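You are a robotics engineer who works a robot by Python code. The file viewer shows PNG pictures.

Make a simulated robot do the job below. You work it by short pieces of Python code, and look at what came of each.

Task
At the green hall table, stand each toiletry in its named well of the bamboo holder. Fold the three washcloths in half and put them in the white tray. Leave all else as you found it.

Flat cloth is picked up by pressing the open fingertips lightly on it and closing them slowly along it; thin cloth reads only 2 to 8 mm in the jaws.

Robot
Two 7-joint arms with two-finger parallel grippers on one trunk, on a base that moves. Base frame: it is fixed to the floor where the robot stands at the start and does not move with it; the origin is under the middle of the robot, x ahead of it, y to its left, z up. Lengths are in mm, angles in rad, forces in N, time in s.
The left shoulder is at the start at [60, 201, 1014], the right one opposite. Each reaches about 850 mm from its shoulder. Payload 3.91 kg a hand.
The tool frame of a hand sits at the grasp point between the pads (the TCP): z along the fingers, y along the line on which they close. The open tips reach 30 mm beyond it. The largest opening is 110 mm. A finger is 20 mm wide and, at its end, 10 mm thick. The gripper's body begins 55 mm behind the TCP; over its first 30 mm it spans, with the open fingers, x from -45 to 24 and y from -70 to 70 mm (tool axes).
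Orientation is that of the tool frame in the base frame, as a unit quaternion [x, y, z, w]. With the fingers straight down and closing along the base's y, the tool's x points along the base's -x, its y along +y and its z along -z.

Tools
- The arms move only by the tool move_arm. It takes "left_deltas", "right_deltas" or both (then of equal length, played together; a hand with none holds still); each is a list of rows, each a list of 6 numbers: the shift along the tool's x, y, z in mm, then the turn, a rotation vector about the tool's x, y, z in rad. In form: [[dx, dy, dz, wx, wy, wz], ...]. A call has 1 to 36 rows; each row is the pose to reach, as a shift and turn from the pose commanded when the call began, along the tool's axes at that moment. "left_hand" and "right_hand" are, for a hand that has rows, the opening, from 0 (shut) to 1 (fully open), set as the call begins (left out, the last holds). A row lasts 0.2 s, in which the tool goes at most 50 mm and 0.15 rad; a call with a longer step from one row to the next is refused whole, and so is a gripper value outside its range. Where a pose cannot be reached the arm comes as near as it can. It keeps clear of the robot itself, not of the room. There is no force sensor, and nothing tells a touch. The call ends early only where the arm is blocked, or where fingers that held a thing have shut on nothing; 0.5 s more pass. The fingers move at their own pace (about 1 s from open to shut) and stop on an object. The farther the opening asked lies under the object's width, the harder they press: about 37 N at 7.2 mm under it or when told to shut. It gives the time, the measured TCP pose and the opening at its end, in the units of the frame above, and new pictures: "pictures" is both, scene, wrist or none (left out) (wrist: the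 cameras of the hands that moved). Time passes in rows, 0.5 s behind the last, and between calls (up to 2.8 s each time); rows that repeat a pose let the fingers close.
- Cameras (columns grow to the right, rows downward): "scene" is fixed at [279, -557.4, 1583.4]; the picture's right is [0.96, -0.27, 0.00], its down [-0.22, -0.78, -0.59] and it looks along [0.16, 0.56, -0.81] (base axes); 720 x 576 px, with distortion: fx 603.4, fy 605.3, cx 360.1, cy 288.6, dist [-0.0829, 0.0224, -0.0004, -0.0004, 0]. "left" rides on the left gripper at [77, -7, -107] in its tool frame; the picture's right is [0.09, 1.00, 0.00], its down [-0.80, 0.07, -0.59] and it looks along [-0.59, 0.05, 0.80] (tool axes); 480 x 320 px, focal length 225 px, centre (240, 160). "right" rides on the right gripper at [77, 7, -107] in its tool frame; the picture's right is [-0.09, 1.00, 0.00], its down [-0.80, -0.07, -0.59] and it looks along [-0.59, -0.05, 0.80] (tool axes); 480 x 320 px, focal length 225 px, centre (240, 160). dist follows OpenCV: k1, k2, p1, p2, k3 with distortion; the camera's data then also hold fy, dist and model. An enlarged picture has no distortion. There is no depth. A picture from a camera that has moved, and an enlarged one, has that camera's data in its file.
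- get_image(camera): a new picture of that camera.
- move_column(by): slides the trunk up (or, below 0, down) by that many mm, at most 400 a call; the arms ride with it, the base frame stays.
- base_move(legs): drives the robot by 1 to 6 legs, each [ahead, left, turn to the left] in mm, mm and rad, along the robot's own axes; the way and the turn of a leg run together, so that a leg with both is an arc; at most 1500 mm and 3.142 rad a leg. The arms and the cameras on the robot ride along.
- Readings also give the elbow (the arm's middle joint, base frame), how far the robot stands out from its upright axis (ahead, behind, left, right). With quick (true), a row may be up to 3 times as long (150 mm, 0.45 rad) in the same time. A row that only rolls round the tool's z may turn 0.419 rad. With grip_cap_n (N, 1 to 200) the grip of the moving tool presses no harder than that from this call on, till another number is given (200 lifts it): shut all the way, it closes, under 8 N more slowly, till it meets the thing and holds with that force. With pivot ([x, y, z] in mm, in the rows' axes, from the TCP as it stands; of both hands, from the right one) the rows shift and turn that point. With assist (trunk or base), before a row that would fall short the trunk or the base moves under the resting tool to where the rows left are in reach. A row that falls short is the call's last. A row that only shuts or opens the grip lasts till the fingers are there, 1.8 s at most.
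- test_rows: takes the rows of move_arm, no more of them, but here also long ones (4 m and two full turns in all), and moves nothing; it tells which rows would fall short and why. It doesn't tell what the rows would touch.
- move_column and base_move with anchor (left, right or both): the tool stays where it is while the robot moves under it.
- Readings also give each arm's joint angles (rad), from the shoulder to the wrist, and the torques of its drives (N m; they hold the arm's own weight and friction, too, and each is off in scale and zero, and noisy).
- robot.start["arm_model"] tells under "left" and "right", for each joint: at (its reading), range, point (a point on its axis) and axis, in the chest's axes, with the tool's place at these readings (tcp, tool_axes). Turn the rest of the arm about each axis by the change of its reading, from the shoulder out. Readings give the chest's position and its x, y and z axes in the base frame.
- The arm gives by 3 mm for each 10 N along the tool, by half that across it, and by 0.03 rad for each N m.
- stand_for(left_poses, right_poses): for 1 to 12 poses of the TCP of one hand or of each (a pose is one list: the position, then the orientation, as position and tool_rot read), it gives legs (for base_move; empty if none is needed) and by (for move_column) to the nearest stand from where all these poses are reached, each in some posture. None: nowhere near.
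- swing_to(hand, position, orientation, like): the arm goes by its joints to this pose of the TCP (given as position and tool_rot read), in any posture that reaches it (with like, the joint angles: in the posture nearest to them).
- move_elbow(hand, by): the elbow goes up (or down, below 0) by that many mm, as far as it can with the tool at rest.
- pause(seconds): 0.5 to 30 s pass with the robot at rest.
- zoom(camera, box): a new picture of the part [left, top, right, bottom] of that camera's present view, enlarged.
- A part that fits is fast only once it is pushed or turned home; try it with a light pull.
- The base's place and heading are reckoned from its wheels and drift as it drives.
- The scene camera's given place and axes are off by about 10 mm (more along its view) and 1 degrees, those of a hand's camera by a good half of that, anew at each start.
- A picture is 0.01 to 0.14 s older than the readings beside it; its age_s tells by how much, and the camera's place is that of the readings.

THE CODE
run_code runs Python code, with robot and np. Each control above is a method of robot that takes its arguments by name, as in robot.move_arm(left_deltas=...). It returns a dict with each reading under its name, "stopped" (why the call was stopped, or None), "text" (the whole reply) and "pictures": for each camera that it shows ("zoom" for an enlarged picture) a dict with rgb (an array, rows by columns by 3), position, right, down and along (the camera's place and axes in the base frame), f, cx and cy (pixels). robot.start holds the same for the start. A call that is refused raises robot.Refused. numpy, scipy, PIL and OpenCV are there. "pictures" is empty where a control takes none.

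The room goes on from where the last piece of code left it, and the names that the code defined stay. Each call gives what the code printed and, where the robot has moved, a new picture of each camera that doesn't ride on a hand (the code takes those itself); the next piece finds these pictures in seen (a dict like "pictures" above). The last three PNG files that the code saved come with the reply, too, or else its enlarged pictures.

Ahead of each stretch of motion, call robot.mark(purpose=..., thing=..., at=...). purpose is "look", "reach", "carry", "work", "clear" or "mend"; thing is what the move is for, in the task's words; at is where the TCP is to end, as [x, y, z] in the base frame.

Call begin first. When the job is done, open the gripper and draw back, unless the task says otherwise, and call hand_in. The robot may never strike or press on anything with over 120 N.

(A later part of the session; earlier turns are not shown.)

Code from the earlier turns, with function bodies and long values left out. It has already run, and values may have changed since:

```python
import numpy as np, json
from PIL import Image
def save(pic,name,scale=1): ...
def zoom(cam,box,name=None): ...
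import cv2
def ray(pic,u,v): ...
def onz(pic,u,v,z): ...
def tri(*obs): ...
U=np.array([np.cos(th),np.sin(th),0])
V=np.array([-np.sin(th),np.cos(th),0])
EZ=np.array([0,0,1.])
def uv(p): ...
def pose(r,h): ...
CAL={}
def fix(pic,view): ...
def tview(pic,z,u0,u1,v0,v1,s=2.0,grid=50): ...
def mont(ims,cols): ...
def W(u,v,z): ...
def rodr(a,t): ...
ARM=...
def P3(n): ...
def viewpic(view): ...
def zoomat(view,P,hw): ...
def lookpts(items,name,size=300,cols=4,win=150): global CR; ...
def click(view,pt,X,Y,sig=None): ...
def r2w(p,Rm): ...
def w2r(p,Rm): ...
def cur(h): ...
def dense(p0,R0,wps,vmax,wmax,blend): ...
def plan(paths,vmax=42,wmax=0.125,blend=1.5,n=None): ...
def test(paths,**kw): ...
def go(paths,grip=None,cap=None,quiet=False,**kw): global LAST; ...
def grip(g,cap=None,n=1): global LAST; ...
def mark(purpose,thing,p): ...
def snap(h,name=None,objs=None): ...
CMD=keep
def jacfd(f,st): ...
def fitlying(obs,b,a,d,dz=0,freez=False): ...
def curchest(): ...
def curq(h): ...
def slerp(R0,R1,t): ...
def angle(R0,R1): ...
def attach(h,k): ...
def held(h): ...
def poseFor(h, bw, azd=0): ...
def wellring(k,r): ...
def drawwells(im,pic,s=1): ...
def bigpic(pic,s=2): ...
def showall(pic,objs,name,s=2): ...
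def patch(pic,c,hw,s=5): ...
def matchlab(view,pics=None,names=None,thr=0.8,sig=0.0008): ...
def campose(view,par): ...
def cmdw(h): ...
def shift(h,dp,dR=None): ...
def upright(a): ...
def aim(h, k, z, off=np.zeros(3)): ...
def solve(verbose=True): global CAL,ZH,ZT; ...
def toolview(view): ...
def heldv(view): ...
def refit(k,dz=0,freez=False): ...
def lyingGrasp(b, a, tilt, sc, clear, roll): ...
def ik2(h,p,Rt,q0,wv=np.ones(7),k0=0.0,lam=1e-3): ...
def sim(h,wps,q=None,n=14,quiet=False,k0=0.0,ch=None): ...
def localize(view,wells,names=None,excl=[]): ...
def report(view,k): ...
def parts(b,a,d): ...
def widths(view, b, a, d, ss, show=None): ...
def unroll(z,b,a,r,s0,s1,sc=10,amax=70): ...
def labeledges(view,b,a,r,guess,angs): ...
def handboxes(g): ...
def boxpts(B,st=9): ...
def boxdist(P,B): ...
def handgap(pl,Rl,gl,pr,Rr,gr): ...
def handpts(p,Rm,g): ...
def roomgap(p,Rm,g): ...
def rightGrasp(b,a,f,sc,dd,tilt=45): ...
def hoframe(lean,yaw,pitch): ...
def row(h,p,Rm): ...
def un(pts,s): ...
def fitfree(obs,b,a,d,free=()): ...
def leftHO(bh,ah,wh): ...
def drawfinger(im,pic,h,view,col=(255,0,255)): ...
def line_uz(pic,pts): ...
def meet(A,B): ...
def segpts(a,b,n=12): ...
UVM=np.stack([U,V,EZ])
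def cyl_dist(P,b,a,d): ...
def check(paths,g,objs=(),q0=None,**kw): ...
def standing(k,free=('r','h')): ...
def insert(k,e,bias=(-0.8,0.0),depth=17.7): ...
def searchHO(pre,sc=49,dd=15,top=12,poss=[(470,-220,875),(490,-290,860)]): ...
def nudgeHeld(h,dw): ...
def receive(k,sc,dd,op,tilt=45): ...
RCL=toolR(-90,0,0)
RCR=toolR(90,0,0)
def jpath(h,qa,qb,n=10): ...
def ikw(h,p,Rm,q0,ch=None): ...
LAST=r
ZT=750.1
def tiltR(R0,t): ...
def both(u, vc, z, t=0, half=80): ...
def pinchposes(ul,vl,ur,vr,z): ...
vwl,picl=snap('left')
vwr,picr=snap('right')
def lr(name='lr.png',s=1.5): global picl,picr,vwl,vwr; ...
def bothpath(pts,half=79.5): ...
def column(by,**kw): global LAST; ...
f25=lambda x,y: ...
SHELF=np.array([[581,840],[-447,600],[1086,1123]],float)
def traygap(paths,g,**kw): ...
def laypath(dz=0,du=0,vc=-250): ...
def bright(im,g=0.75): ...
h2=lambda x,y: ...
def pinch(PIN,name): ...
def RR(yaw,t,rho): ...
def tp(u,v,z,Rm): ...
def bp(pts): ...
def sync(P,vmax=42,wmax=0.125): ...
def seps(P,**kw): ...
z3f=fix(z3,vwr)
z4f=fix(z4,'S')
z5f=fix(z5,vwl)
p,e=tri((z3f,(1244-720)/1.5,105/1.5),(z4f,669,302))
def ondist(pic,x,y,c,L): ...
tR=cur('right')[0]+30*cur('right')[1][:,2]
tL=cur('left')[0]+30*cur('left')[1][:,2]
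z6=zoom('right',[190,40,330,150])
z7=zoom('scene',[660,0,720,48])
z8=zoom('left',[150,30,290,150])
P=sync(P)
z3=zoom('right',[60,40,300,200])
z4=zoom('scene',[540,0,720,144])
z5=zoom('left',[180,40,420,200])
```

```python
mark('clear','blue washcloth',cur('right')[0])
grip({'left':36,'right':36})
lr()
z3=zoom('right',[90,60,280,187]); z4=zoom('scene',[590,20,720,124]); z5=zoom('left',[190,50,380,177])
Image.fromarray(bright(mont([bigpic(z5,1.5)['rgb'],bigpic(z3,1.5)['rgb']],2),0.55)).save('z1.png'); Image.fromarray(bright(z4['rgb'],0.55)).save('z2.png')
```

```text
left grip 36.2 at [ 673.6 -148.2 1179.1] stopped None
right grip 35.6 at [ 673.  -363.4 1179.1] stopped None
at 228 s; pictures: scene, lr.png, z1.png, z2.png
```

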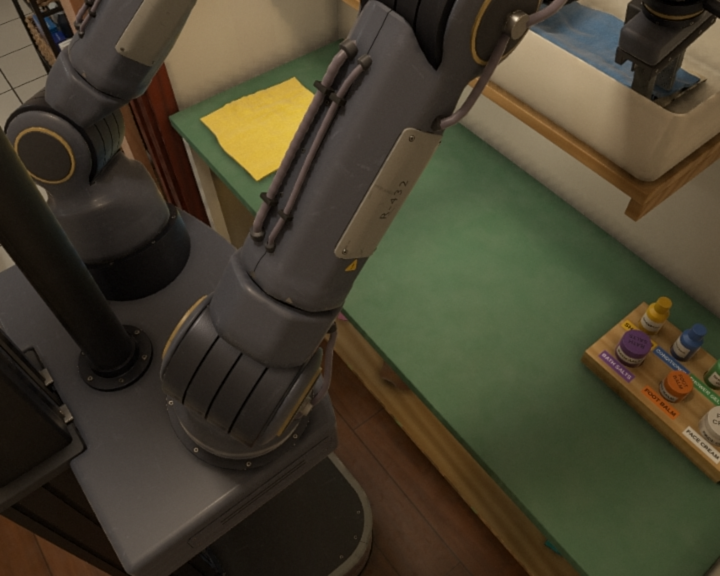

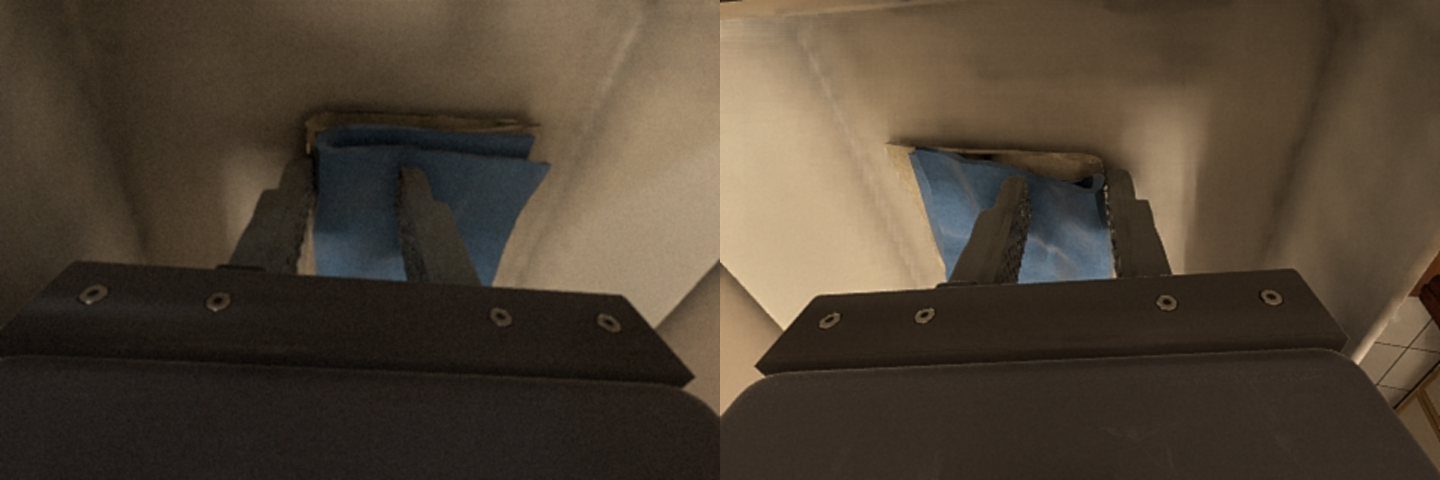

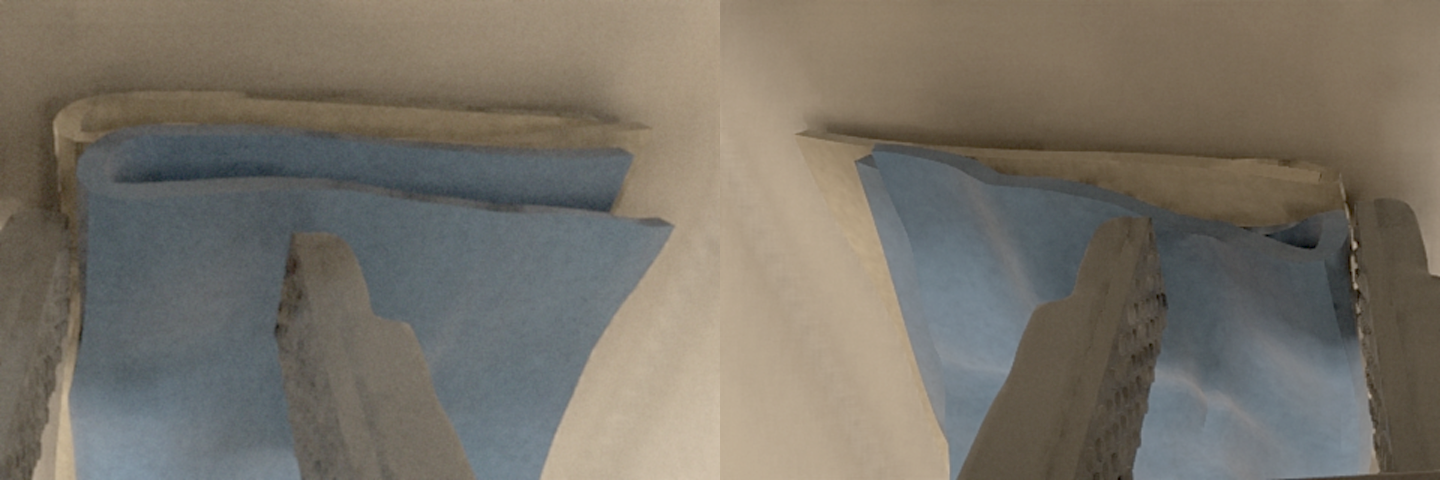

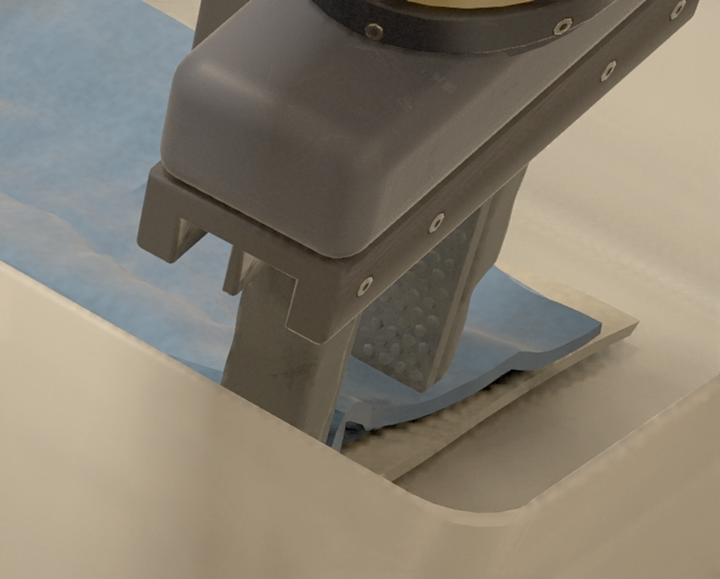

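```python
zy=zoom('scene',[160,30,380,206]); zyf=fix(zy,'S')
Image.fromarray(tview(zyf,ZT+4,330,700,150,540,2.4,50)).save('t.png'); save(zy,'z1.png')
print(SHELF, ARM['left']['rng'].round(2).tolist())
RCL2=rodr(EZ,np.pi)@RCL
c0,Rc0=curchest()
for d in (170,200,230,250):
    print('d',d); ch=(c0+d*V,Rc0)
    for h,v,Rm in (('left',428,RCL2),('right',221,RCR)):
        q=curq(h).copy()
        if h=='left': q[6]+=np.pi
        p=W(527,v,ZT+32)
        for _ in range(6): q,e,P=ik2(h,Rc0.T@(p-ch[0]),Rc0.T@Rm,q)
        P=ch[0]+P@Rc0.T; print(' ',h,'err %.0f'%e,q.round(2).tolist(),'elb',uv(P[3]),'wr',uv(P[5]))
```

```text
[[ 581.  840.]
 [-447.  600.]
 [1086. 1123.]] [[-2.25, 2.25], [-1.47, 2.06], [-2.57, 2.57], [0.03, 2.65], [-2.86, 2.86], [-2.01, 2.01], [-3.0, 3.0]]
d 170
  left err 0 [0.26, 1.1, -0.44, 1.39, 0.14, 0.54, 1.0] elb [ 391.7  341.1 1254.4] wr [527.  427.9 987.1]
  right err 0 [-0.78, 1.72, -0.3, 0.72, 0.07, 0.94, -0.82] elb [ 342.1   48.9 1170.1] wr [527.1 221.  987.1]
d 200
  left err 0 [0.2, 1.1, -0.44, 1.44, 0.14, 0.5, 1.06] elb [ 396.3  353.8 1260.5] wr [527.  427.9 987.1]
  right err 0 [-0.76, 1.65, -0.3, 0.88, 0.06, 0.85, -0.86] elb [ 348.6   68.1 1192.3] wr [527.1 221.  987.1]
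d 230
  left err 0 [0.15, 1.11, -0.43, 1.49, 0.12, 0.47, 1.13] elb [ 399.7  368.1 1265.6] wr [526.9 427.9 987.1]
  right err 0 [-0.73, 1.59, -0.31, 1.01, 0.06, 0.78, -0.91] elb [ 355.1   86.1 1209.7] wr [527.1 221.  987.1]
d 250
  left err 0 [0.1, 1.11, -0.43, 1.52, 0.12, 0.45, 1.17] elb [ 402.4  375.3 1268.2] wr [526.9 427.9 987.1]
  right err 0 [-0.71, 1.55, -0.31, 1.08, 0.06, 0.73, -0.94] elb [ 359.5   97.4 1219.4] wr [527.1 221.  987.1]
at 228 s; pictures: t.png, z1.png
```

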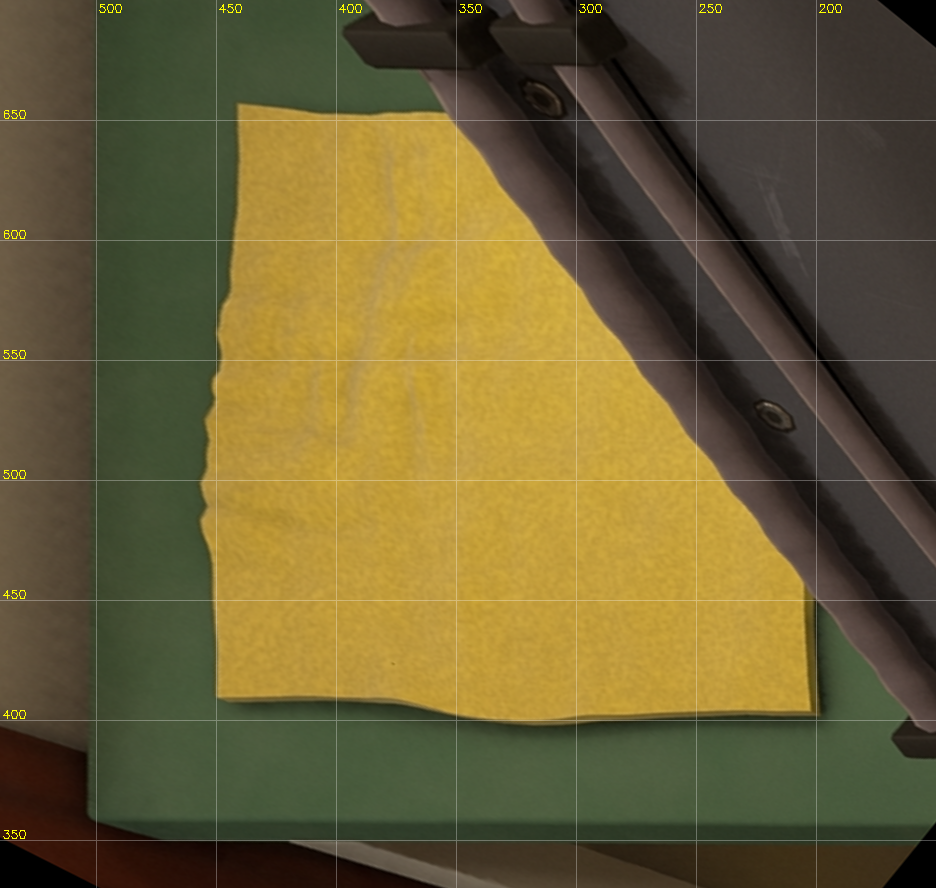

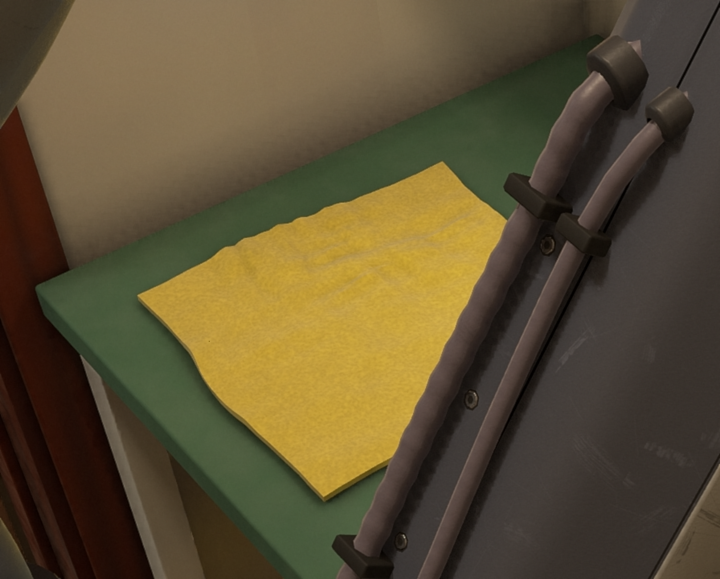

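```python
def pair(u,vl,vr,z,t,yaw=180,k=1.0):
    return {'left':tp(u,vl,z,tiltR(rodr(EZ,np.radians(yaw))@RCL,t))+(k,),'right':tp(u,vr,z,tiltR(RCR,t))+(k,)}
def pp(pts,**kw):
    L=[pair(*x) for x in pts]; return sync({h:[x[h] for x in L] for h in('left','right')},**kw)
DV=200
P=pp([(677,-148.5,-362.5,1192,17,0,0.6),(650,-145,-360,1262,23,8),(505,-95,-310,1262,27,50),(490,30,-180,1110,22,115),(505,400-DV,205-DV,895,6,179.9)],wmax=0.14)
check(P,{'left':44,'right':44},wmax=0.14); traygap(P,44,wmax=0.14); test(P,wmax=0.14);
```

```text
27 rows {'l.ikerr': (0, 26), 'l.mg': (0.63, 2), 'l.table': (142, 26), 'l.shelf': (27, 0), 'l.armshelf': (43, 26), 'l.armz': (309, 26), 'l.walls': (120, 0), 'r.ikerr': (0, 26), 'r.mg': (0.73, 3), 'r.table': (142, 26), 'r.shelf': (27, 0), 'r.armshelf': (43, 26), 'r.armz': (309, 26), 'r.walls': (120, 0), 'hands': (36, 24), 'arms': (46, 26)}
left end q [-0.25, 0.83, -0.89, 1.78, 0.61, 0.6, 0.69] elb [ 343.    64.8 1374. ]
right end q [-0.85, 1.23, -0.21, 1.27, -0.17, 0.82, -0.68] elb [ 314.7 -171.9 1325.1]
tray gaps [11, 27, 33, 37, 31, 30, 40, 51, 63, 65, 56, 49, 49, 51, 53, 54, 56, 57, 57, 52, 47, 46, 47, 47, 40, 36, 36]
27 rows: every row is in reach
at 228 s; pictures: scene
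```

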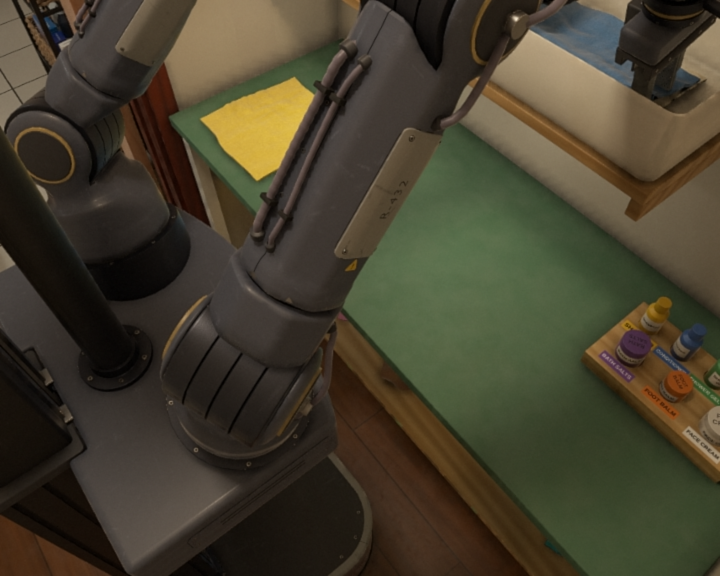

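```python
mark('reach','yellow washcloth',W(505,205,925))
go(P,wmax=0.14)
lr()
z4=zoom('scene',[520,0,720,160]); Image.fromarray(bright(z4['rgb'],0.6)).save('z2.png')
```

```text
left 27 rows; at [502.3 199.7 925.2] err [ 0.4 -0.3  0.4] ang 0.001 grip 36.2 q [-0.27, 0.83, -0.91, 1.78, 0.63, 0.6, 0.68] elb [ 341.3   57.3 1375. ] chestz 1138.5
right 27 rows; at [501.2   4.9 925.4] err [-0.6 -0.1  0.6] ang 0.004 grip 35.6 q [-0.84, 1.22, -0.19, 1.28, -0.19, 0.82, -0.68] elb [ 314.  -178.6 1328. ] chestz 1138.5
at 234 s; pictures: scene, lr.png, z2.png
```

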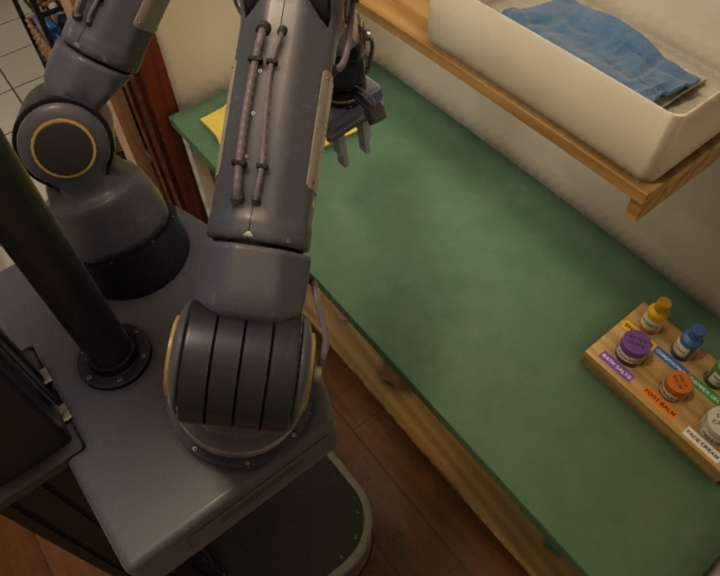

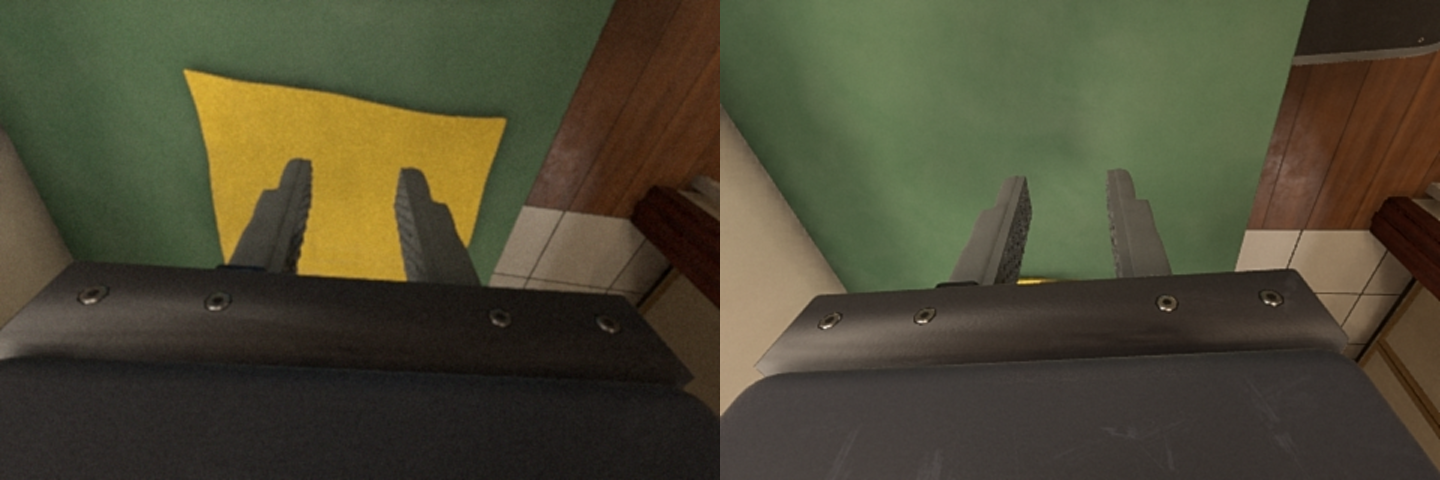

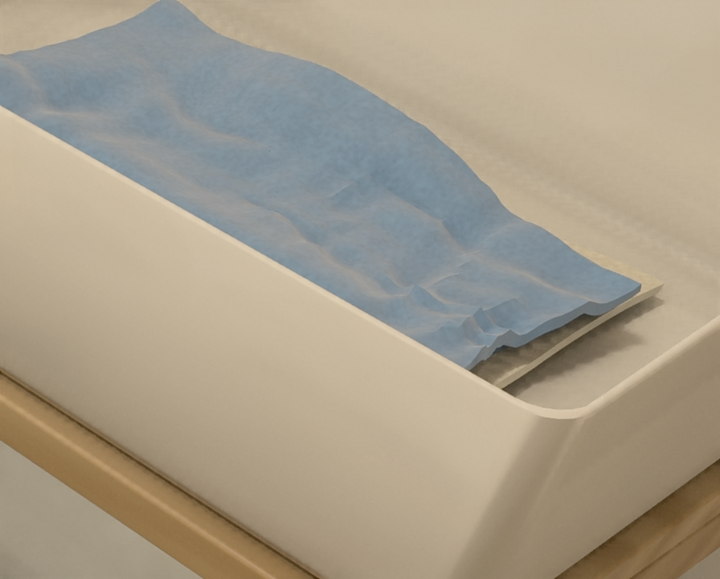

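```python
Image.fromarray(mont([tview(picl,ZT+4.5,370,690,160,480,2,50),tview(picr,0,-100,600,-100,600,640/700,100)],2)).save('t.png')
for n,(x,y) in (('BR',(184,69)),('FR',(506,118))): print(n,uv(onz(picl,x/1.5,y/1.5,ZT+4)))
print('door',uv(onz(picl,632/1.5,215/1.5,0)),uv(onz(picl,655/1.5,186/1.5,0)),uv(onz(picr,(1372-720)/1.5,222/1.5,0)),uv(onz(picr,(1392-720)/1.5,196/1.5,0)))
z4=zoom('scene',[500,0,720,176]); Image.fromarray(bright(z4['rgb'],0.8)).save('z2.png')
print(CAL['st1'])
```

```text
BR [655.1 192.4 754.1]
FR [403.2 199.9 754.1]
door [-354.9  642.7    0. ] [-364.8  534.6    0. ] [-350.5  629.1    0. ] [-368.8  530.1    0. ]
[-0.9  2.9  0. ]
at 234 s; pictures: t.png, z2.png
```

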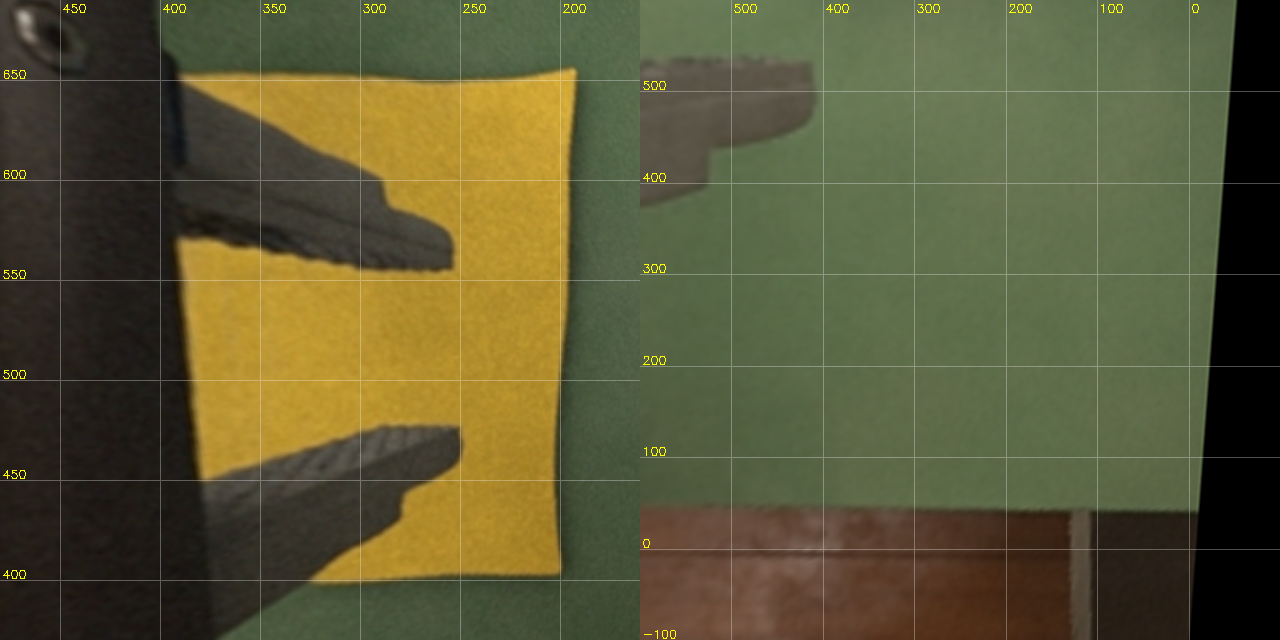

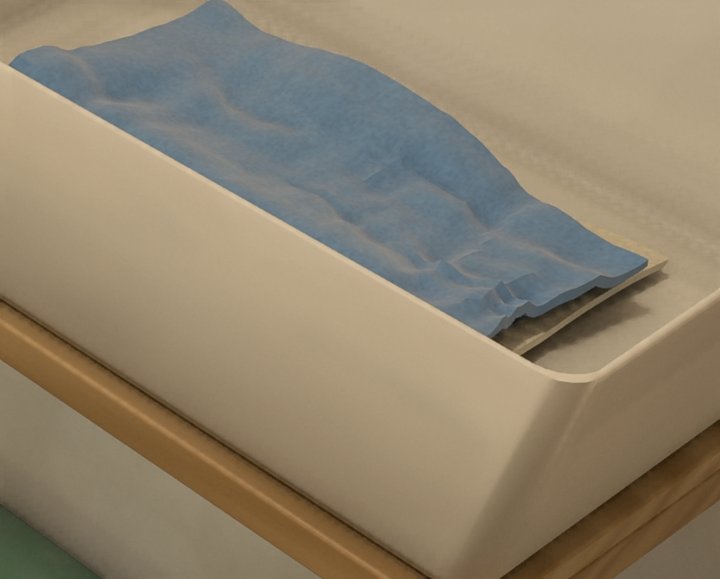

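```python
def drive(left):
    global LAST
    before={h:pose(LAST,h) for h in('left','right')}
    r=robot.base_move(legs=[[0,float(left),0]]); 
    for h in before:
        p0,R0=before[h]; p1,R1=pose(r,h); D=R1@R0.T
        CMD[h]=(p1+D@(CMD[h][0]-p0),D@CMD[h][1])
    LAST=r; print(r['stopped'],r['robot x, y, heading'],[uv(cur(h)[0]) for h in before],r['left_grip_width'],r['right_grip_width']); return r
print(np.arctan2(U[1],U[0]))
mark('reach','yellow washcloth',W(501,205,925))
r=drive(DV)
lr()
Image.fromarray(mont([tview(picl,ZT+4.5,370,690,200,520,2,50),tview(picr,ZT+4.5,370,690,160,480,2,50)],2)).save('t.png')
```

```text
0.3839724354387525
None [25.2, 49.7, 0.386] [array([501.5, 399.3, 924.9]), array([499.8, 204.1, 925.8])] 36.2 35.6
at 236 s; pictures: scene, lr.png, t.png
```

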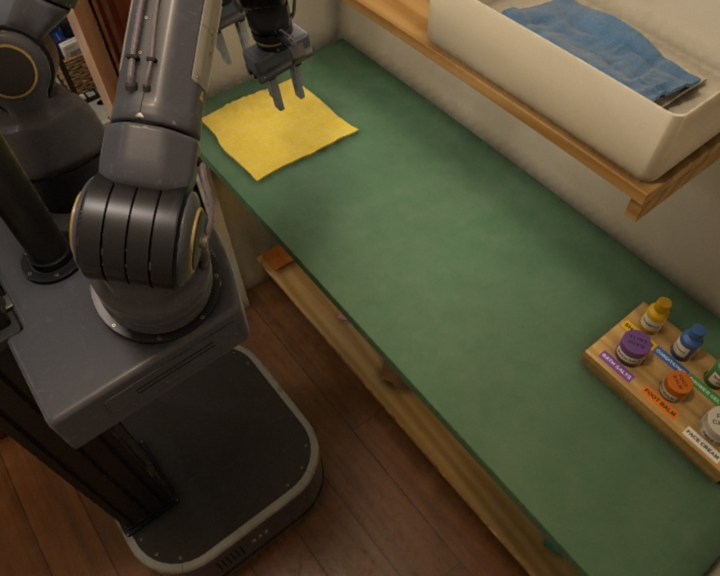

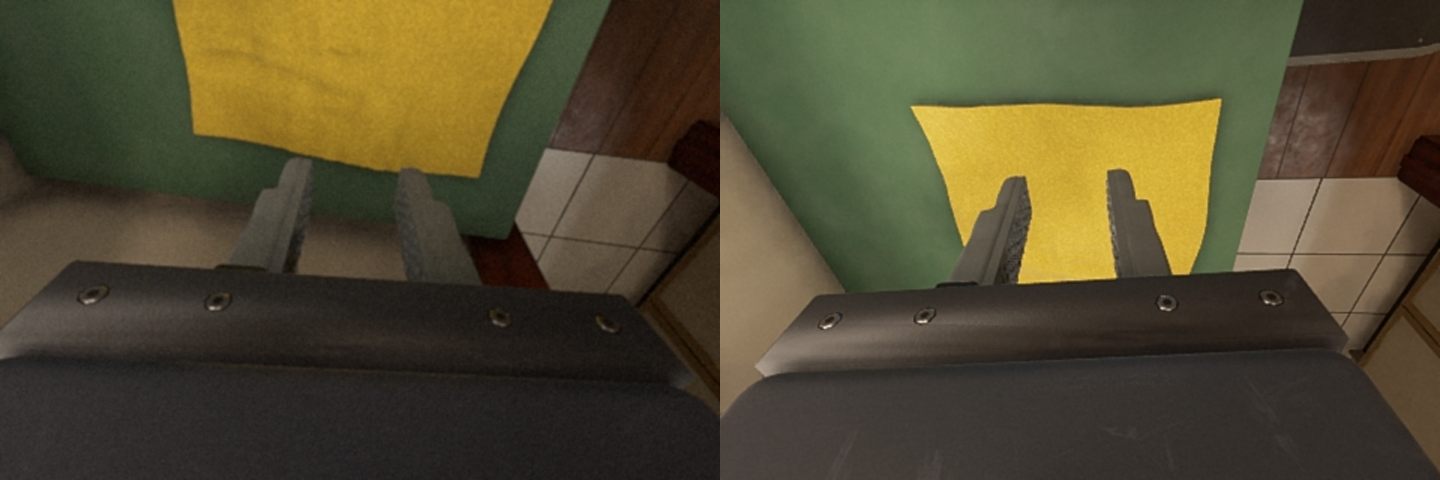

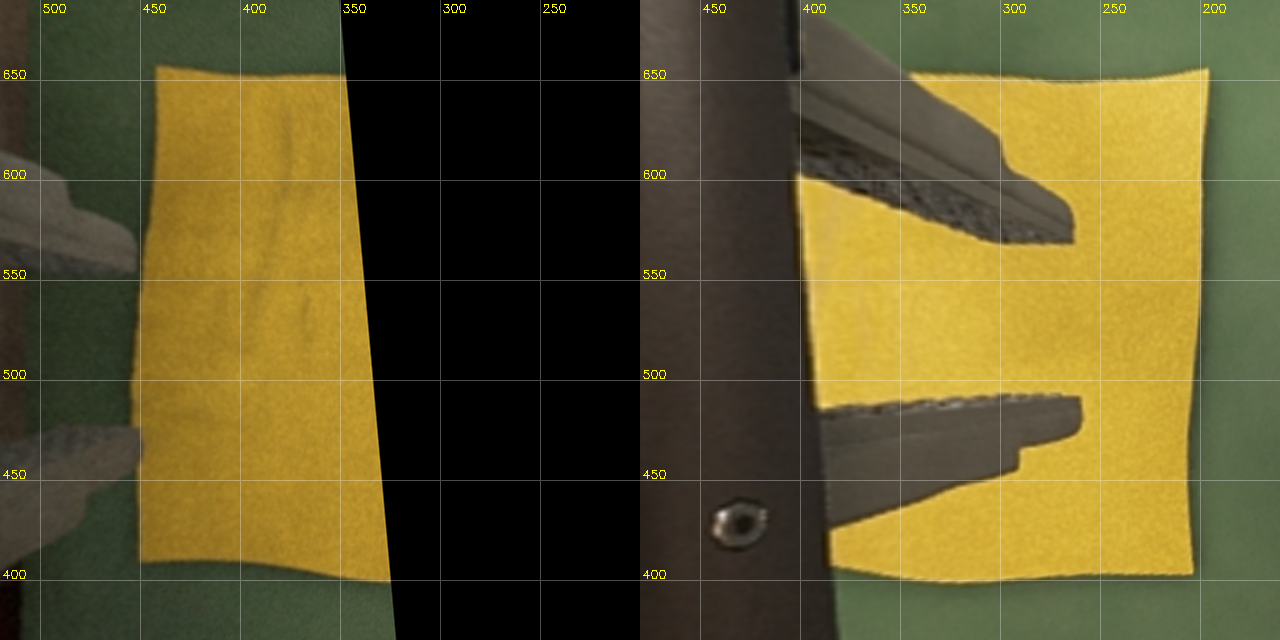

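```python
def pinchposes(ul,vl,ur,vr,z):
    yaw=rodr(EZ,np.arctan2(-(ul-ur),vl-vr)); return {'left':(W(ul,vl,z+30),yaw@RCL2),'right':(W(ur,vr,z+30),yaw@RCR)}
PIN=(532,424,527,227)
A0=pinchposes(*PIN,ZT+26); A=pinchposes(*PIN,ZT+1.8)
P=sync({h:[A0[h]+(0.7,),A[h]+(0.19,)] for h in A})
check(P,{'left':57,'right':57},blend=1); test(P,blend=1);
```

```text
9 rows {'l.ikerr': (0, 8), 'l.mg': (0.83, 8), 'l.table': (2, 8), 'l.shelf': (0, 3), 'l.armshelf': (18, 2), 'l.armz': (167, 8), 'l.walls': (11, 5), 'r.ikerr': (0, 8), 'r.mg': (0.41, 8), 'r.table': (2, 8), 'r.shelf': (4, 3), 'r.armshelf': (21, 2), 'r.armz': (167, 8), 'r.walls': (208, 8), 'hands': (39, 0), 'arms': (45, 0)}
left end q [0.01, 1.23, -0.76, 1.43, 0.69, 0.6, 0.68] elb [ 417.9  289.2 1244.2]
right end q [-0.69, 1.65, -0.15, 0.85, -0.16, 0.87, -0.74] elb [ 361.6   53.9 1187. ]
9 rows: every row is in reach
at 236 s; pictures: scene
```

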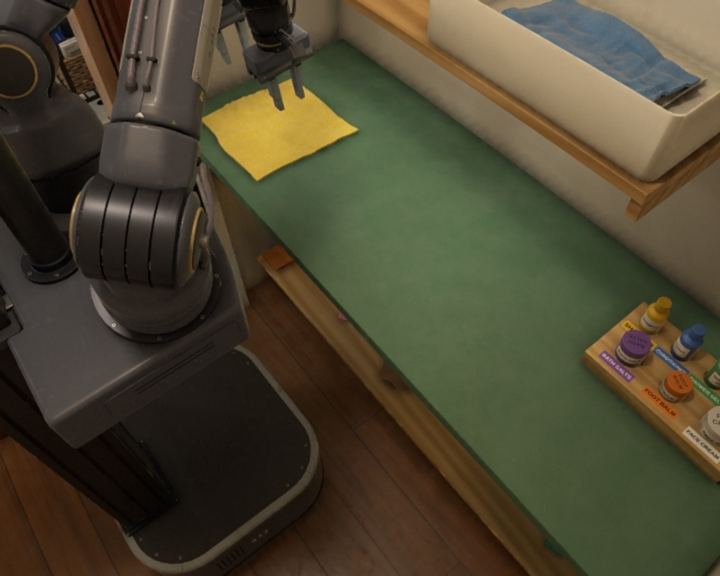

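```python
A0=pinchposes(*PIN,ZT+20); M=pair(516,418,222,ZT+62,8,180,0.8)
P=sync({h:[M[h],A0[h]+(0.6,),A[h]+(0.19,)] for h in A})
check(P,{'left':57,'right':57},blend=1)
rows,ends,poses=plan(P,blend=1)
gm=min(boxdist((boxpts(handboxes(57),10)@Rm.T+p)@UVM.T,[SHELF]) for h in poses for p,Rm in (r2w(*x) for x in poses[h])); print('shelf',gm)
if gm>8:
    mark('reach','yellow washcloth',A['right'][0])
    go(P,blend=1,grip={'left':57,'right':57})
    give=[cur(h)[0][2]-A[h][0][2] for h in A]; print('give',np.round(give,1))
    lr()
```

```text
8 rows {'l.ikerr': (0, 7), 'l.mg': (0.83, 7), 'l.table': (2, 7), 'l.shelf': (19, 3), 'l.armshelf': (23, 4), 'l.armz': (167, 7), 'l.walls': (11, 5), 'r.ikerr': (0, 7), 'r.mg': (0.41, 7), 'r.table': (2, 7), 'r.shelf': (19, 4), 'r.armshelf': (36, 4), 'r.armz': (167, 7), 'r.walls': (208, 5), 'hands': (39, 1), 'arms': (46, 5)}
left end q [0.01, 1.23, -0.77, 1.43, 0.7, 0.6, 0.67] elb [ 418.3  288.1 1243.7]
right end q [-0.69, 1.65, -0.14, 0.85, -0.17, 0.88, -0.74] elb [ 362.    53.4 1186.9]
shelf 19.17835671357443
left 8 rows; at [532.1 423.7 784.1] err [ 0.1 -0.3  2.2] ang 0.004 grip 57.2 q [0.01, 1.21, -0.75, 1.44, 0.68, 0.59, 0.68] elb [ 415.5  286.2 1249. ] chestz 1138.7
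right 8 rows; at [525.4 227.2 784.2] err [-1.6  0.2  2.3] ang 0.005 grip 56.4 q [-0.69, 1.64, -0.13, 0.86, -0.18, 0.88, -0.72] elb [ 361.    47.2 1191. ] chestz 1138.7
give [2.2 2.3]
at 238 s; pictures: scene, lr.png
```

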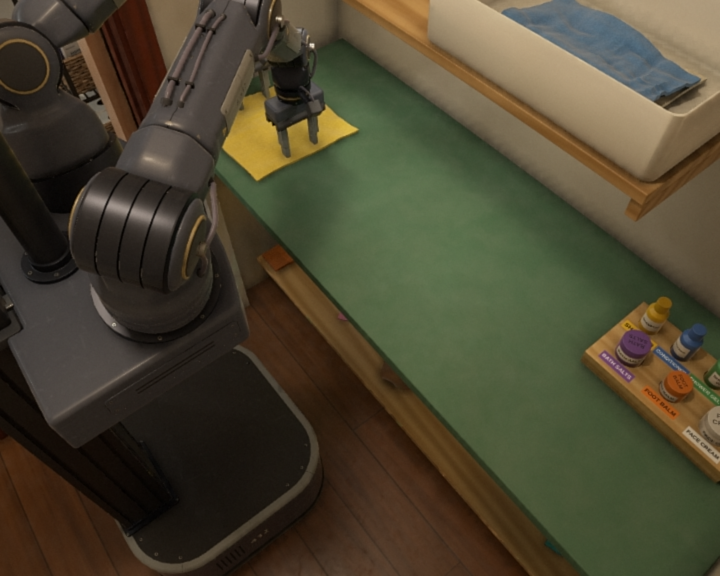

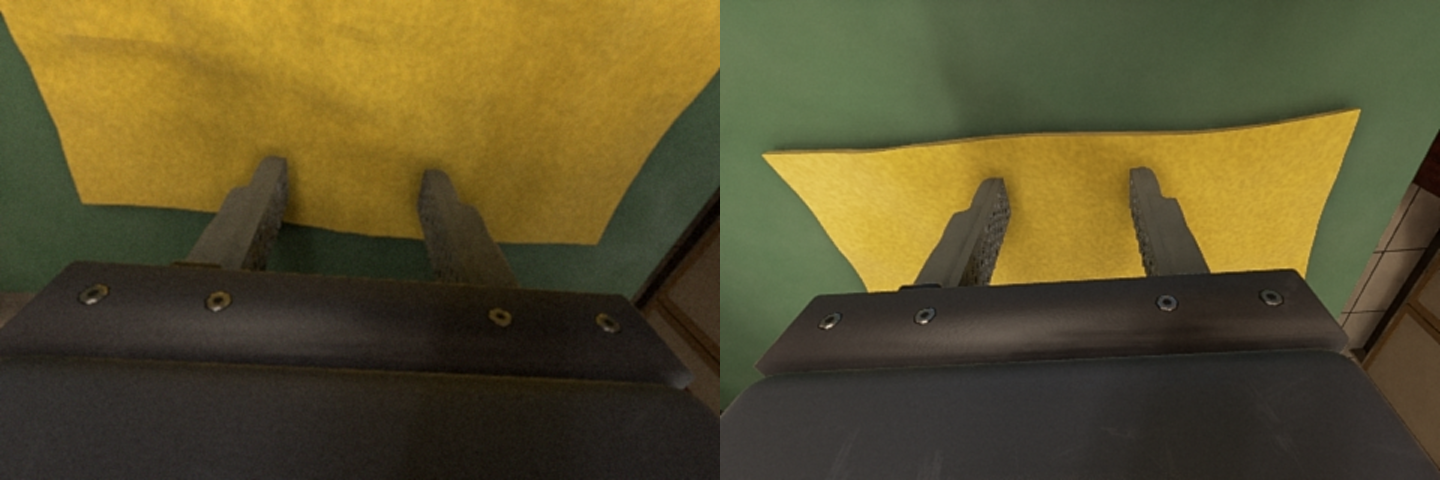

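```python
mark('work','yellow washcloth',A['right'][0])
grip({'left':0,'right':0},cap=7.5)
lr()
z4=zoom('scene',[180,50,380,210]); save(z4,'z2.png')
```

```text
left grip 4.8 at [533.1 423.3 784.1] stopped None
right grip 6.2 at [527.2 227.3 784. ] stopped None
at 243 s; pictures: scene, lr.png, z2.png
```

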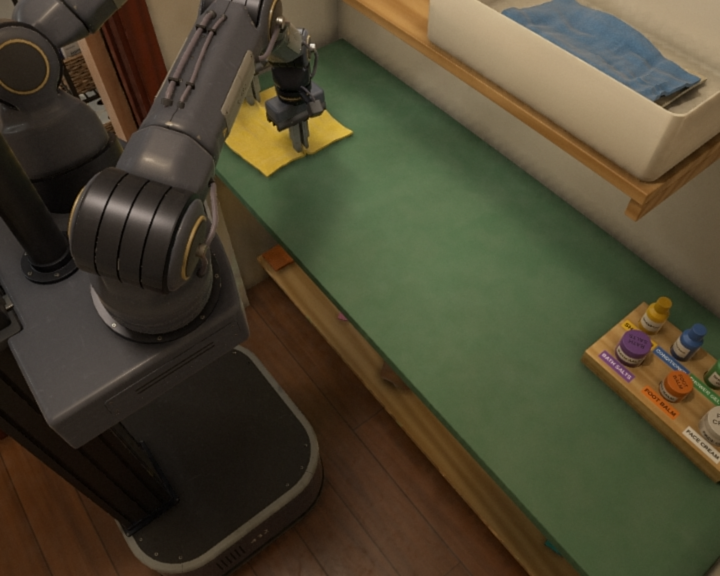

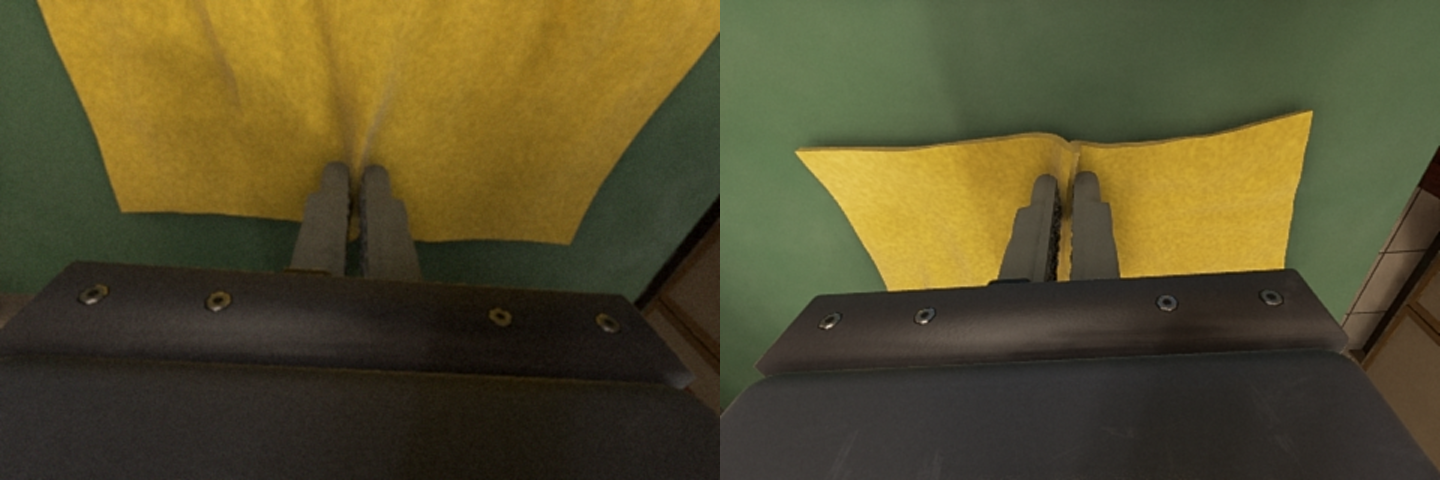

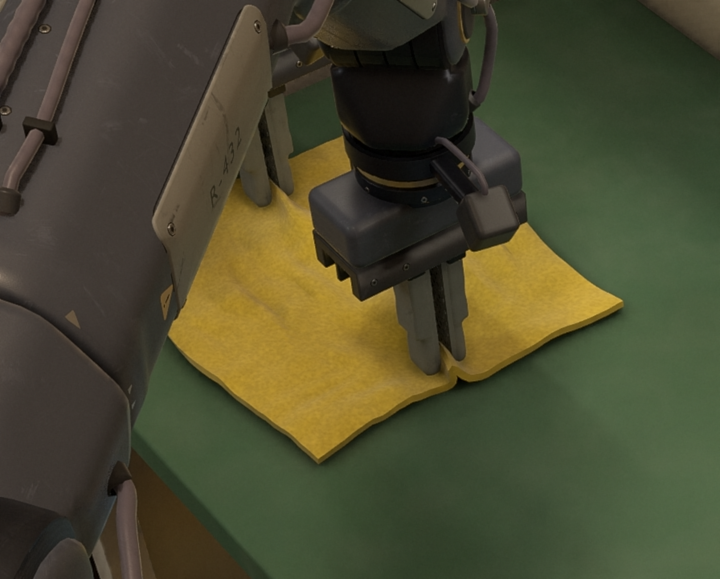

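```python
print([uv(onz(picr,(x-720)/1.5,y/1.5,ZT+4)) for x,y in((796,151),(1312,111))],[uv(onz(picl,x/1.5,y/1.5,ZT+4)) for x,y in((120,212),(571,244))])
HY=98.7
def yp(pts,**kw): return pp([(u,vc+HY,vc-HY,z,t,180)+tuple(k) for (u,vc,z,t,*k) in pts],**kw)
P=yp([(527,325,ZT+35,5,0.5),(518,318,ZT+160,32,0.8),(500,DV-200,1270,43),(530,DV-252,1355,45)])
check(P,{'left':6,'right':6}); seps(P); test(P);
```

```text
[array([642.1, 196.1, 754.1]), array([424.6, 200.8, 754.1])] [array([641.5, 444.9, 754.1]), array([423.6, 449.7, 754.1])]
22 rows {'l.ikerr': (0, 21), 'l.mg': (0.45, 11), 'l.table': (8, 0), 'l.shelf': (17, 1), 'l.armshelf': (29, 0), 'l.armz': (174, 0), 'l.walls': (0, 6), 'r.ikerr': (0, 21), 'r.mg': (0.43, 0), 'r.table': (8, 0), 'r.shelf': (18, 1), 'r.armshelf': (43, 1), 'r.armz': (174, 0), 'r.walls': (208, 0), 'hands': (40, 0), 'arms': (48, 0)}
left end q [-1.65, 1.06, -1.94, 1.36, 0.78, 1.21, 1.49] elb [  79.7   23.9 1394.2]
right end q [-1.68, -0.12, -1.07, 1.56, -0.82, 1.16, -0.98] elb [ 108.3 -310.6 1440.8]
seps [197, 197, 197, 197, 197, 197, 197, 197, 197, 197, 197, 197, 197, 197, 197, 197, 197, 197, 197, 197, 197, 197]
22 rows: every row is in reach
at 243 s; pictures: scene
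```

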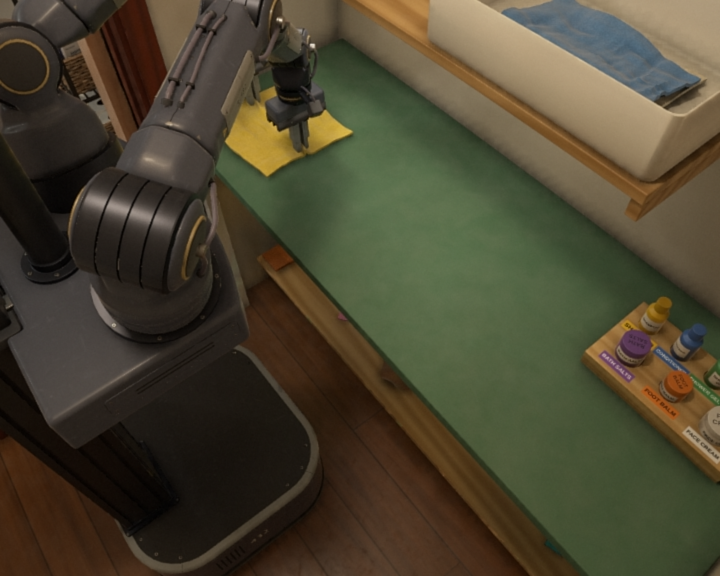

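```python
def armtrace(P,h):
    rows,ends,poses=plan(P); c,Rc=curchest(); q=curq(h)
    for i,x in enumerate(poses[h]):
        p,Rm=r2w(*x); q,e,J=ik2(h,Rc.T@(p-c),Rc.T@Rm,q); J=c+J@Rc.T
        H=(boxpts(handboxes(6),14)@Rm.T+p)@UVM.T
        print(i,'tip',uv(p+30*Rm[:,2]).round(0),'elb',uv(J[3]).round(0),'wr',uv(J[5]).round(0),'hand vmax %.0f'%H[:,1].max(),q.round(2).tolist())
armtrace(P,'left')
```

```text
0 tip [531. 424. 759.] elb [ 414.  293. 1254.] wr [527. 424. 994.] hand vmax 483 [0.01, 1.19, -0.74, 1.46, 0.69, 0.58, 0.67]
1 tip [528. 424. 777.] elb [ 404.  299. 1277.] wr [ 512.  424. 1012.] hand vmax 482 [0.01, 1.12, -0.72, 1.54, 0.71, 0.51, 0.62]
2 tip [526. 423. 800.] elb [ 386.  313. 1305.] wr [ 492.  423. 1033.] hand vmax 481 [0.02, 1.01, -0.67, 1.64, 0.74, 0.42, 0.54]
3 tip [524. 421. 826.] elb [ 359.  337. 1334.] wr [ 467.  421. 1054.] hand vmax 479 [0.07, 0.88, -0.57, 1.75, 0.79, 0.3, 0.42]
4 tip [522. 420. 852.] elb [ 326.  367. 1358.] wr [ 444.  420. 1073.] hand vmax 478 [0.17, 0.75, -0.43, 1.85, 0.83, 0.18, 0.28]
5 tip [520. 418. 878.] elb [ 286.  404. 1372.] wr [ 420.  418. 1091.] hand vmax 476 [0.35, 0.63, -0.19, 1.94, 0.87, 0.05, 0.15]
6 tip [518. 414. 905.] elb [ 244.  435. 1377.] wr [ 400.  414. 1108.] hand vmax 472 [0.59, 0.54, 0.1, 2.02, 0.84, -0.07, 0.09]
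7 tip [517. 395. 935.] elb [ 224.  425. 1395.] wr [ 390.  395. 1132.] hand vmax 453 [0.58, 0.46, 0.15, 2.09, 0.86, -0.1, 0.11]
8 tip [515. 367. 966.] elb [ 214.  391. 1421.] wr [ 385.  367. 1161.] hand vmax 425 [0.34, 0.37, -0.02, 2.15, 1.0, -0.08, 0.08]
9 tip [514. 340. 997.] elb [ 203.  337. 1447.] wr [ 380.  340. 1190.] hand vmax 398 [-0.19, 0.31, -0.49, 2.18, 1.26, 0.01, -0.04]
10 tip [ 512.  312. 1028.] elb [ 188.  263. 1464.] wr [ 375.  312. 1219.] hand vmax 370 [-0.82, 0.39, -1.11, 2.2, 1.19, 0.16, 0.19]
11 tip [ 511.  285. 1060.] elb [ 163.  211. 1469.] wr [ 371.  284. 1248.] hand vmax 343 [-1.17, 0.49, -1.41, 2.2, 1.06, 0.27, 0.45]
12 tip [ 509.  257. 1091.] elb [ 135.  162. 1465.] wr [ 366.  257. 1277.] hand vmax 315 [-1.39, 0.61, -1.6, 2.19, 0.99, 0.39, 0.63]
13 tip [ 507.  229. 1122.] elb [ 108.  120. 1453.] wr [ 361.  229. 1306.] hand vmax 287 [-1.54, 0.73, -1.72, 2.15, 0.95, 0.51, 0.77]
14 tip [ 506.  202. 1153.] elb [  85.   88. 1438.] wr [ 357.  202. 1335.] hand vmax 260 [-1.64, 0.83, -1.81, 2.1, 0.92, 0.63, 0.91]
15 tip [ 504.  174. 1184.] elb [  66.   65. 1423.] wr [ 352.  174. 1363.] hand vmax 232 [-1.71, 0.92, -1.87, 2.03, 0.89, 0.74, 1.02]
16 tip [ 503.  147. 1216.] elb [  52.   48. 1410.] wr [ 347.  147. 1392.] hand vmax 205 [-1.75, 0.98, -1.91, 1.94, 0.85, 0.84, 1.13]
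17 tip [ 501.  119. 1247.] elb [  43.   36. 1399.] wr [ 343.  119. 1421.] hand vmax 177 [-1.78, 1.03, -1.94, 1.85, 0.83, 0.93, 1.24]
18 tip [ 504.   94. 1279.] elb [  44.   29. 1393.] wr [ 343.   94. 1450.] hand vmax 152 [-1.77, 1.06, -1.95, 1.73, 0.81, 1.02, 1.32]
19 tip [ 515.   73. 1312.] elb [  57.   25. 1392.] wr [ 352.   73. 1481.] hand vmax 131 [-1.72, 1.07, -1.95, 1.58, 0.79, 1.1, 1.4]
20 tip [ 526.   54. 1343.] elb [  73.   24. 1394.] wr [ 360.   54. 1510.] hand vmax 112 [-1.67, 1.06, -1.94, 1.43, 0.78, 1.18, 1.47]
21 tip [ 530.   47. 1355.] elb [  80.   24. 1394.] wr [ 364.   47. 1521.] hand vmax 105 [-1.65, 1.06, -1.94, 1.36, 0.78, 1.21, 1.49]
at 243 s; pictures: none, as the robot has not moved
```

```python
P=yp([(524,324,ZT+35,5,0.5),(505,314,ZT+150,11,0.8),(492,150,1110,24),(505,DV-215,1290,39),(535,DV-252,1358,45)])
check(P,{'left':6,'right':6}); armtrace(P,'left'); test(P);
```

```text
21 rows {'l.ikerr': (0, 20), 'l.mg': (0.46, 17), 'l.table': (8, 0), 'l.shelf': (18, 1), 'l.armshelf': (30, 0), 'l.armz': (173, 0), 'l.walls': (11, 0), 'r.ikerr': (0, 20), 'r.mg': (0.43, 0), 'r.table': (8, 0), 'r.shelf': (19, 1), 'r.armshelf': (39, 2), 'r.armz': (173, 0), 'r.walls': (208, 0), 'hands': (40, 0), 'arms': (48, 0)}
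left end q [-1.69, 0.86, -1.69, 1.34, 0.43, 1.09, 1.7] elb [  72.3   81.3 1433.4]
right end q [-1.09, -0.04, -0.59, 1.53, -0.7, 1.1, -1.06] elb [  97.5 -286.5 1451.8]
0 tip [530. 424. 759.] elb [ 414.  293. 1254.] wr [526. 424. 993.] hand vmax 483 [0.01, 1.19, -0.74, 1.46, 0.69, 0.57, 0.67]
1 tip [526. 423. 777.] elb [ 404.  299. 1276.] wr [ 511.  423. 1011.] hand vmax 481 [0.01, 1.12, -0.72, 1.54, 0.71, 0.51, 0.62]
2 tip [521. 421. 803.] elb [ 389.  302. 1304.] wr [ 497.  421. 1037.] hand vmax 479 [-0.02, 1.03, -0.72, 1.63, 0.72, 0.48, 0.59]
3 tip [516. 418. 835.] elb [ 371.  299. 1333.] wr [ 485.  418. 1068.] hand vmax 476 [-0.06, 0.93, -0.74, 1.71, 0.7, 0.47, 0.58]
4 tip [510. 416. 867.] elb [ 350.  295. 1360.] wr [ 472.  415. 1099.] hand vmax 474 [-0.12, 0.84, -0.78, 1.77, 0.68, 0.48, 0.58]
5 tip [506. 409. 900.] elb [ 327.  287. 1385.] wr [ 461.  408. 1130.] hand vmax 467 [-0.2, 0.75, -0.83, 1.83, 0.66, 0.49, 0.6]
6 tip [503. 388. 932.] elb [ 301.  271. 1409.] wr [ 450.  387. 1161.] hand vmax 446 [-0.33, 0.68, -0.9, 1.9, 0.62, 0.49, 0.66]
7 tip [501. 362. 965.] elb [ 271.  252. 1430.] wr [ 440.  362. 1192.] hand vmax 420 [-0.5, 0.61, -1.0, 1.96, 0.58, 0.5, 0.75]
8 tip [499. 337. 997.] elb [ 239.  234. 1447.] wr [ 430.  336. 1222.] hand vmax 395 [-0.7, 0.56, -1.11, 2.0, 0.52, 0.52, 0.85]
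9 tip [ 497.  311. 1030.] elb [ 206.  218. 1459.] wr [ 420.  311. 1252.] hand vmax 369 [-0.91, 0.53, -1.25, 2.02, 0.46, 0.55, 0.97]
10 tip [ 495.  286. 1063.] elb [ 173.  204. 1466.] wr [ 410.  286. 1282.] hand vmax 344 [-1.13, 0.52, -1.38, 2.03, 0.41, 0.6, 1.09]
11 tip [ 493.  260. 1095.] elb [ 141.  189. 1469.] wr [ 401.  260. 1311.] hand vmax 318 [-1.33, 0.53, -1.51, 2.02, 0.38, 0.66, 1.19]
12 tip [ 493.  233. 1127.] elb [ 115.  174. 1469.] wr [ 392.  233. 1339.] hand vmax 291 [-1.49, 0.56, -1.61, 1.99, 0.37, 0.71, 1.28]
13 tip [ 496.  205. 1158.] elb [  94.  158. 1465.] wr [ 385.  205. 1365.] hand vmax 263 [-1.61, 0.61, -1.67, 1.95, 0.38, 0.76, 1.35]
14 tip [ 498.  177. 1188.] elb [  76.  142. 1460.] wr [ 378.  177. 1391.] hand vmax 235 [-1.69, 0.66, -1.7, 1.89, 0.39, 0.82, 1.42]
15 tip [ 500.  148. 1219.] elb [  63.  128. 1454.] wr [ 372.  148. 1416.] hand vmax 206 [-1.75, 0.71, -1.72, 1.82, 0.4, 0.87, 1.49]
16 tip [ 502.  120. 1250.] elb [  53.  114. 1447.] wr [ 365.  120. 1441.] hand vmax 178 [-1.78, 0.76, -1.73, 1.74, 0.41, 0.93, 1.55]
17 tip [ 505.   93. 1281.] elb [  49.  102. 1441.] wr [ 360.   92. 1466.] hand vmax 151 [-1.79, 0.8, -1.73, 1.64, 0.42, 0.98, 1.61]
18 tip [ 516.   70. 1315.] elb [  55.   92. 1437.] wr [ 361.   70. 1491.] hand vmax 128 [-1.76, 0.83, -1.71, 1.52, 0.42, 1.03, 1.65]
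19 tip [ 530.   53. 1346.] elb [  67.   84. 1434.] wr [ 367.   53. 1515.] hand vmax 111 [-1.71, 0.85, -1.69, 1.39, 0.43, 1.07, 1.68]
20 tip [ 535.   47. 1358.] elb [  72.   81. 1433.] wr [ 369.   47. 1524.] hand vmax 105 [-1.69, 0.86, -1.69, 1.34, 0.43, 1.09, 1.7]
21 rows: every row is in reach
at 243 s; pictures: scene
```

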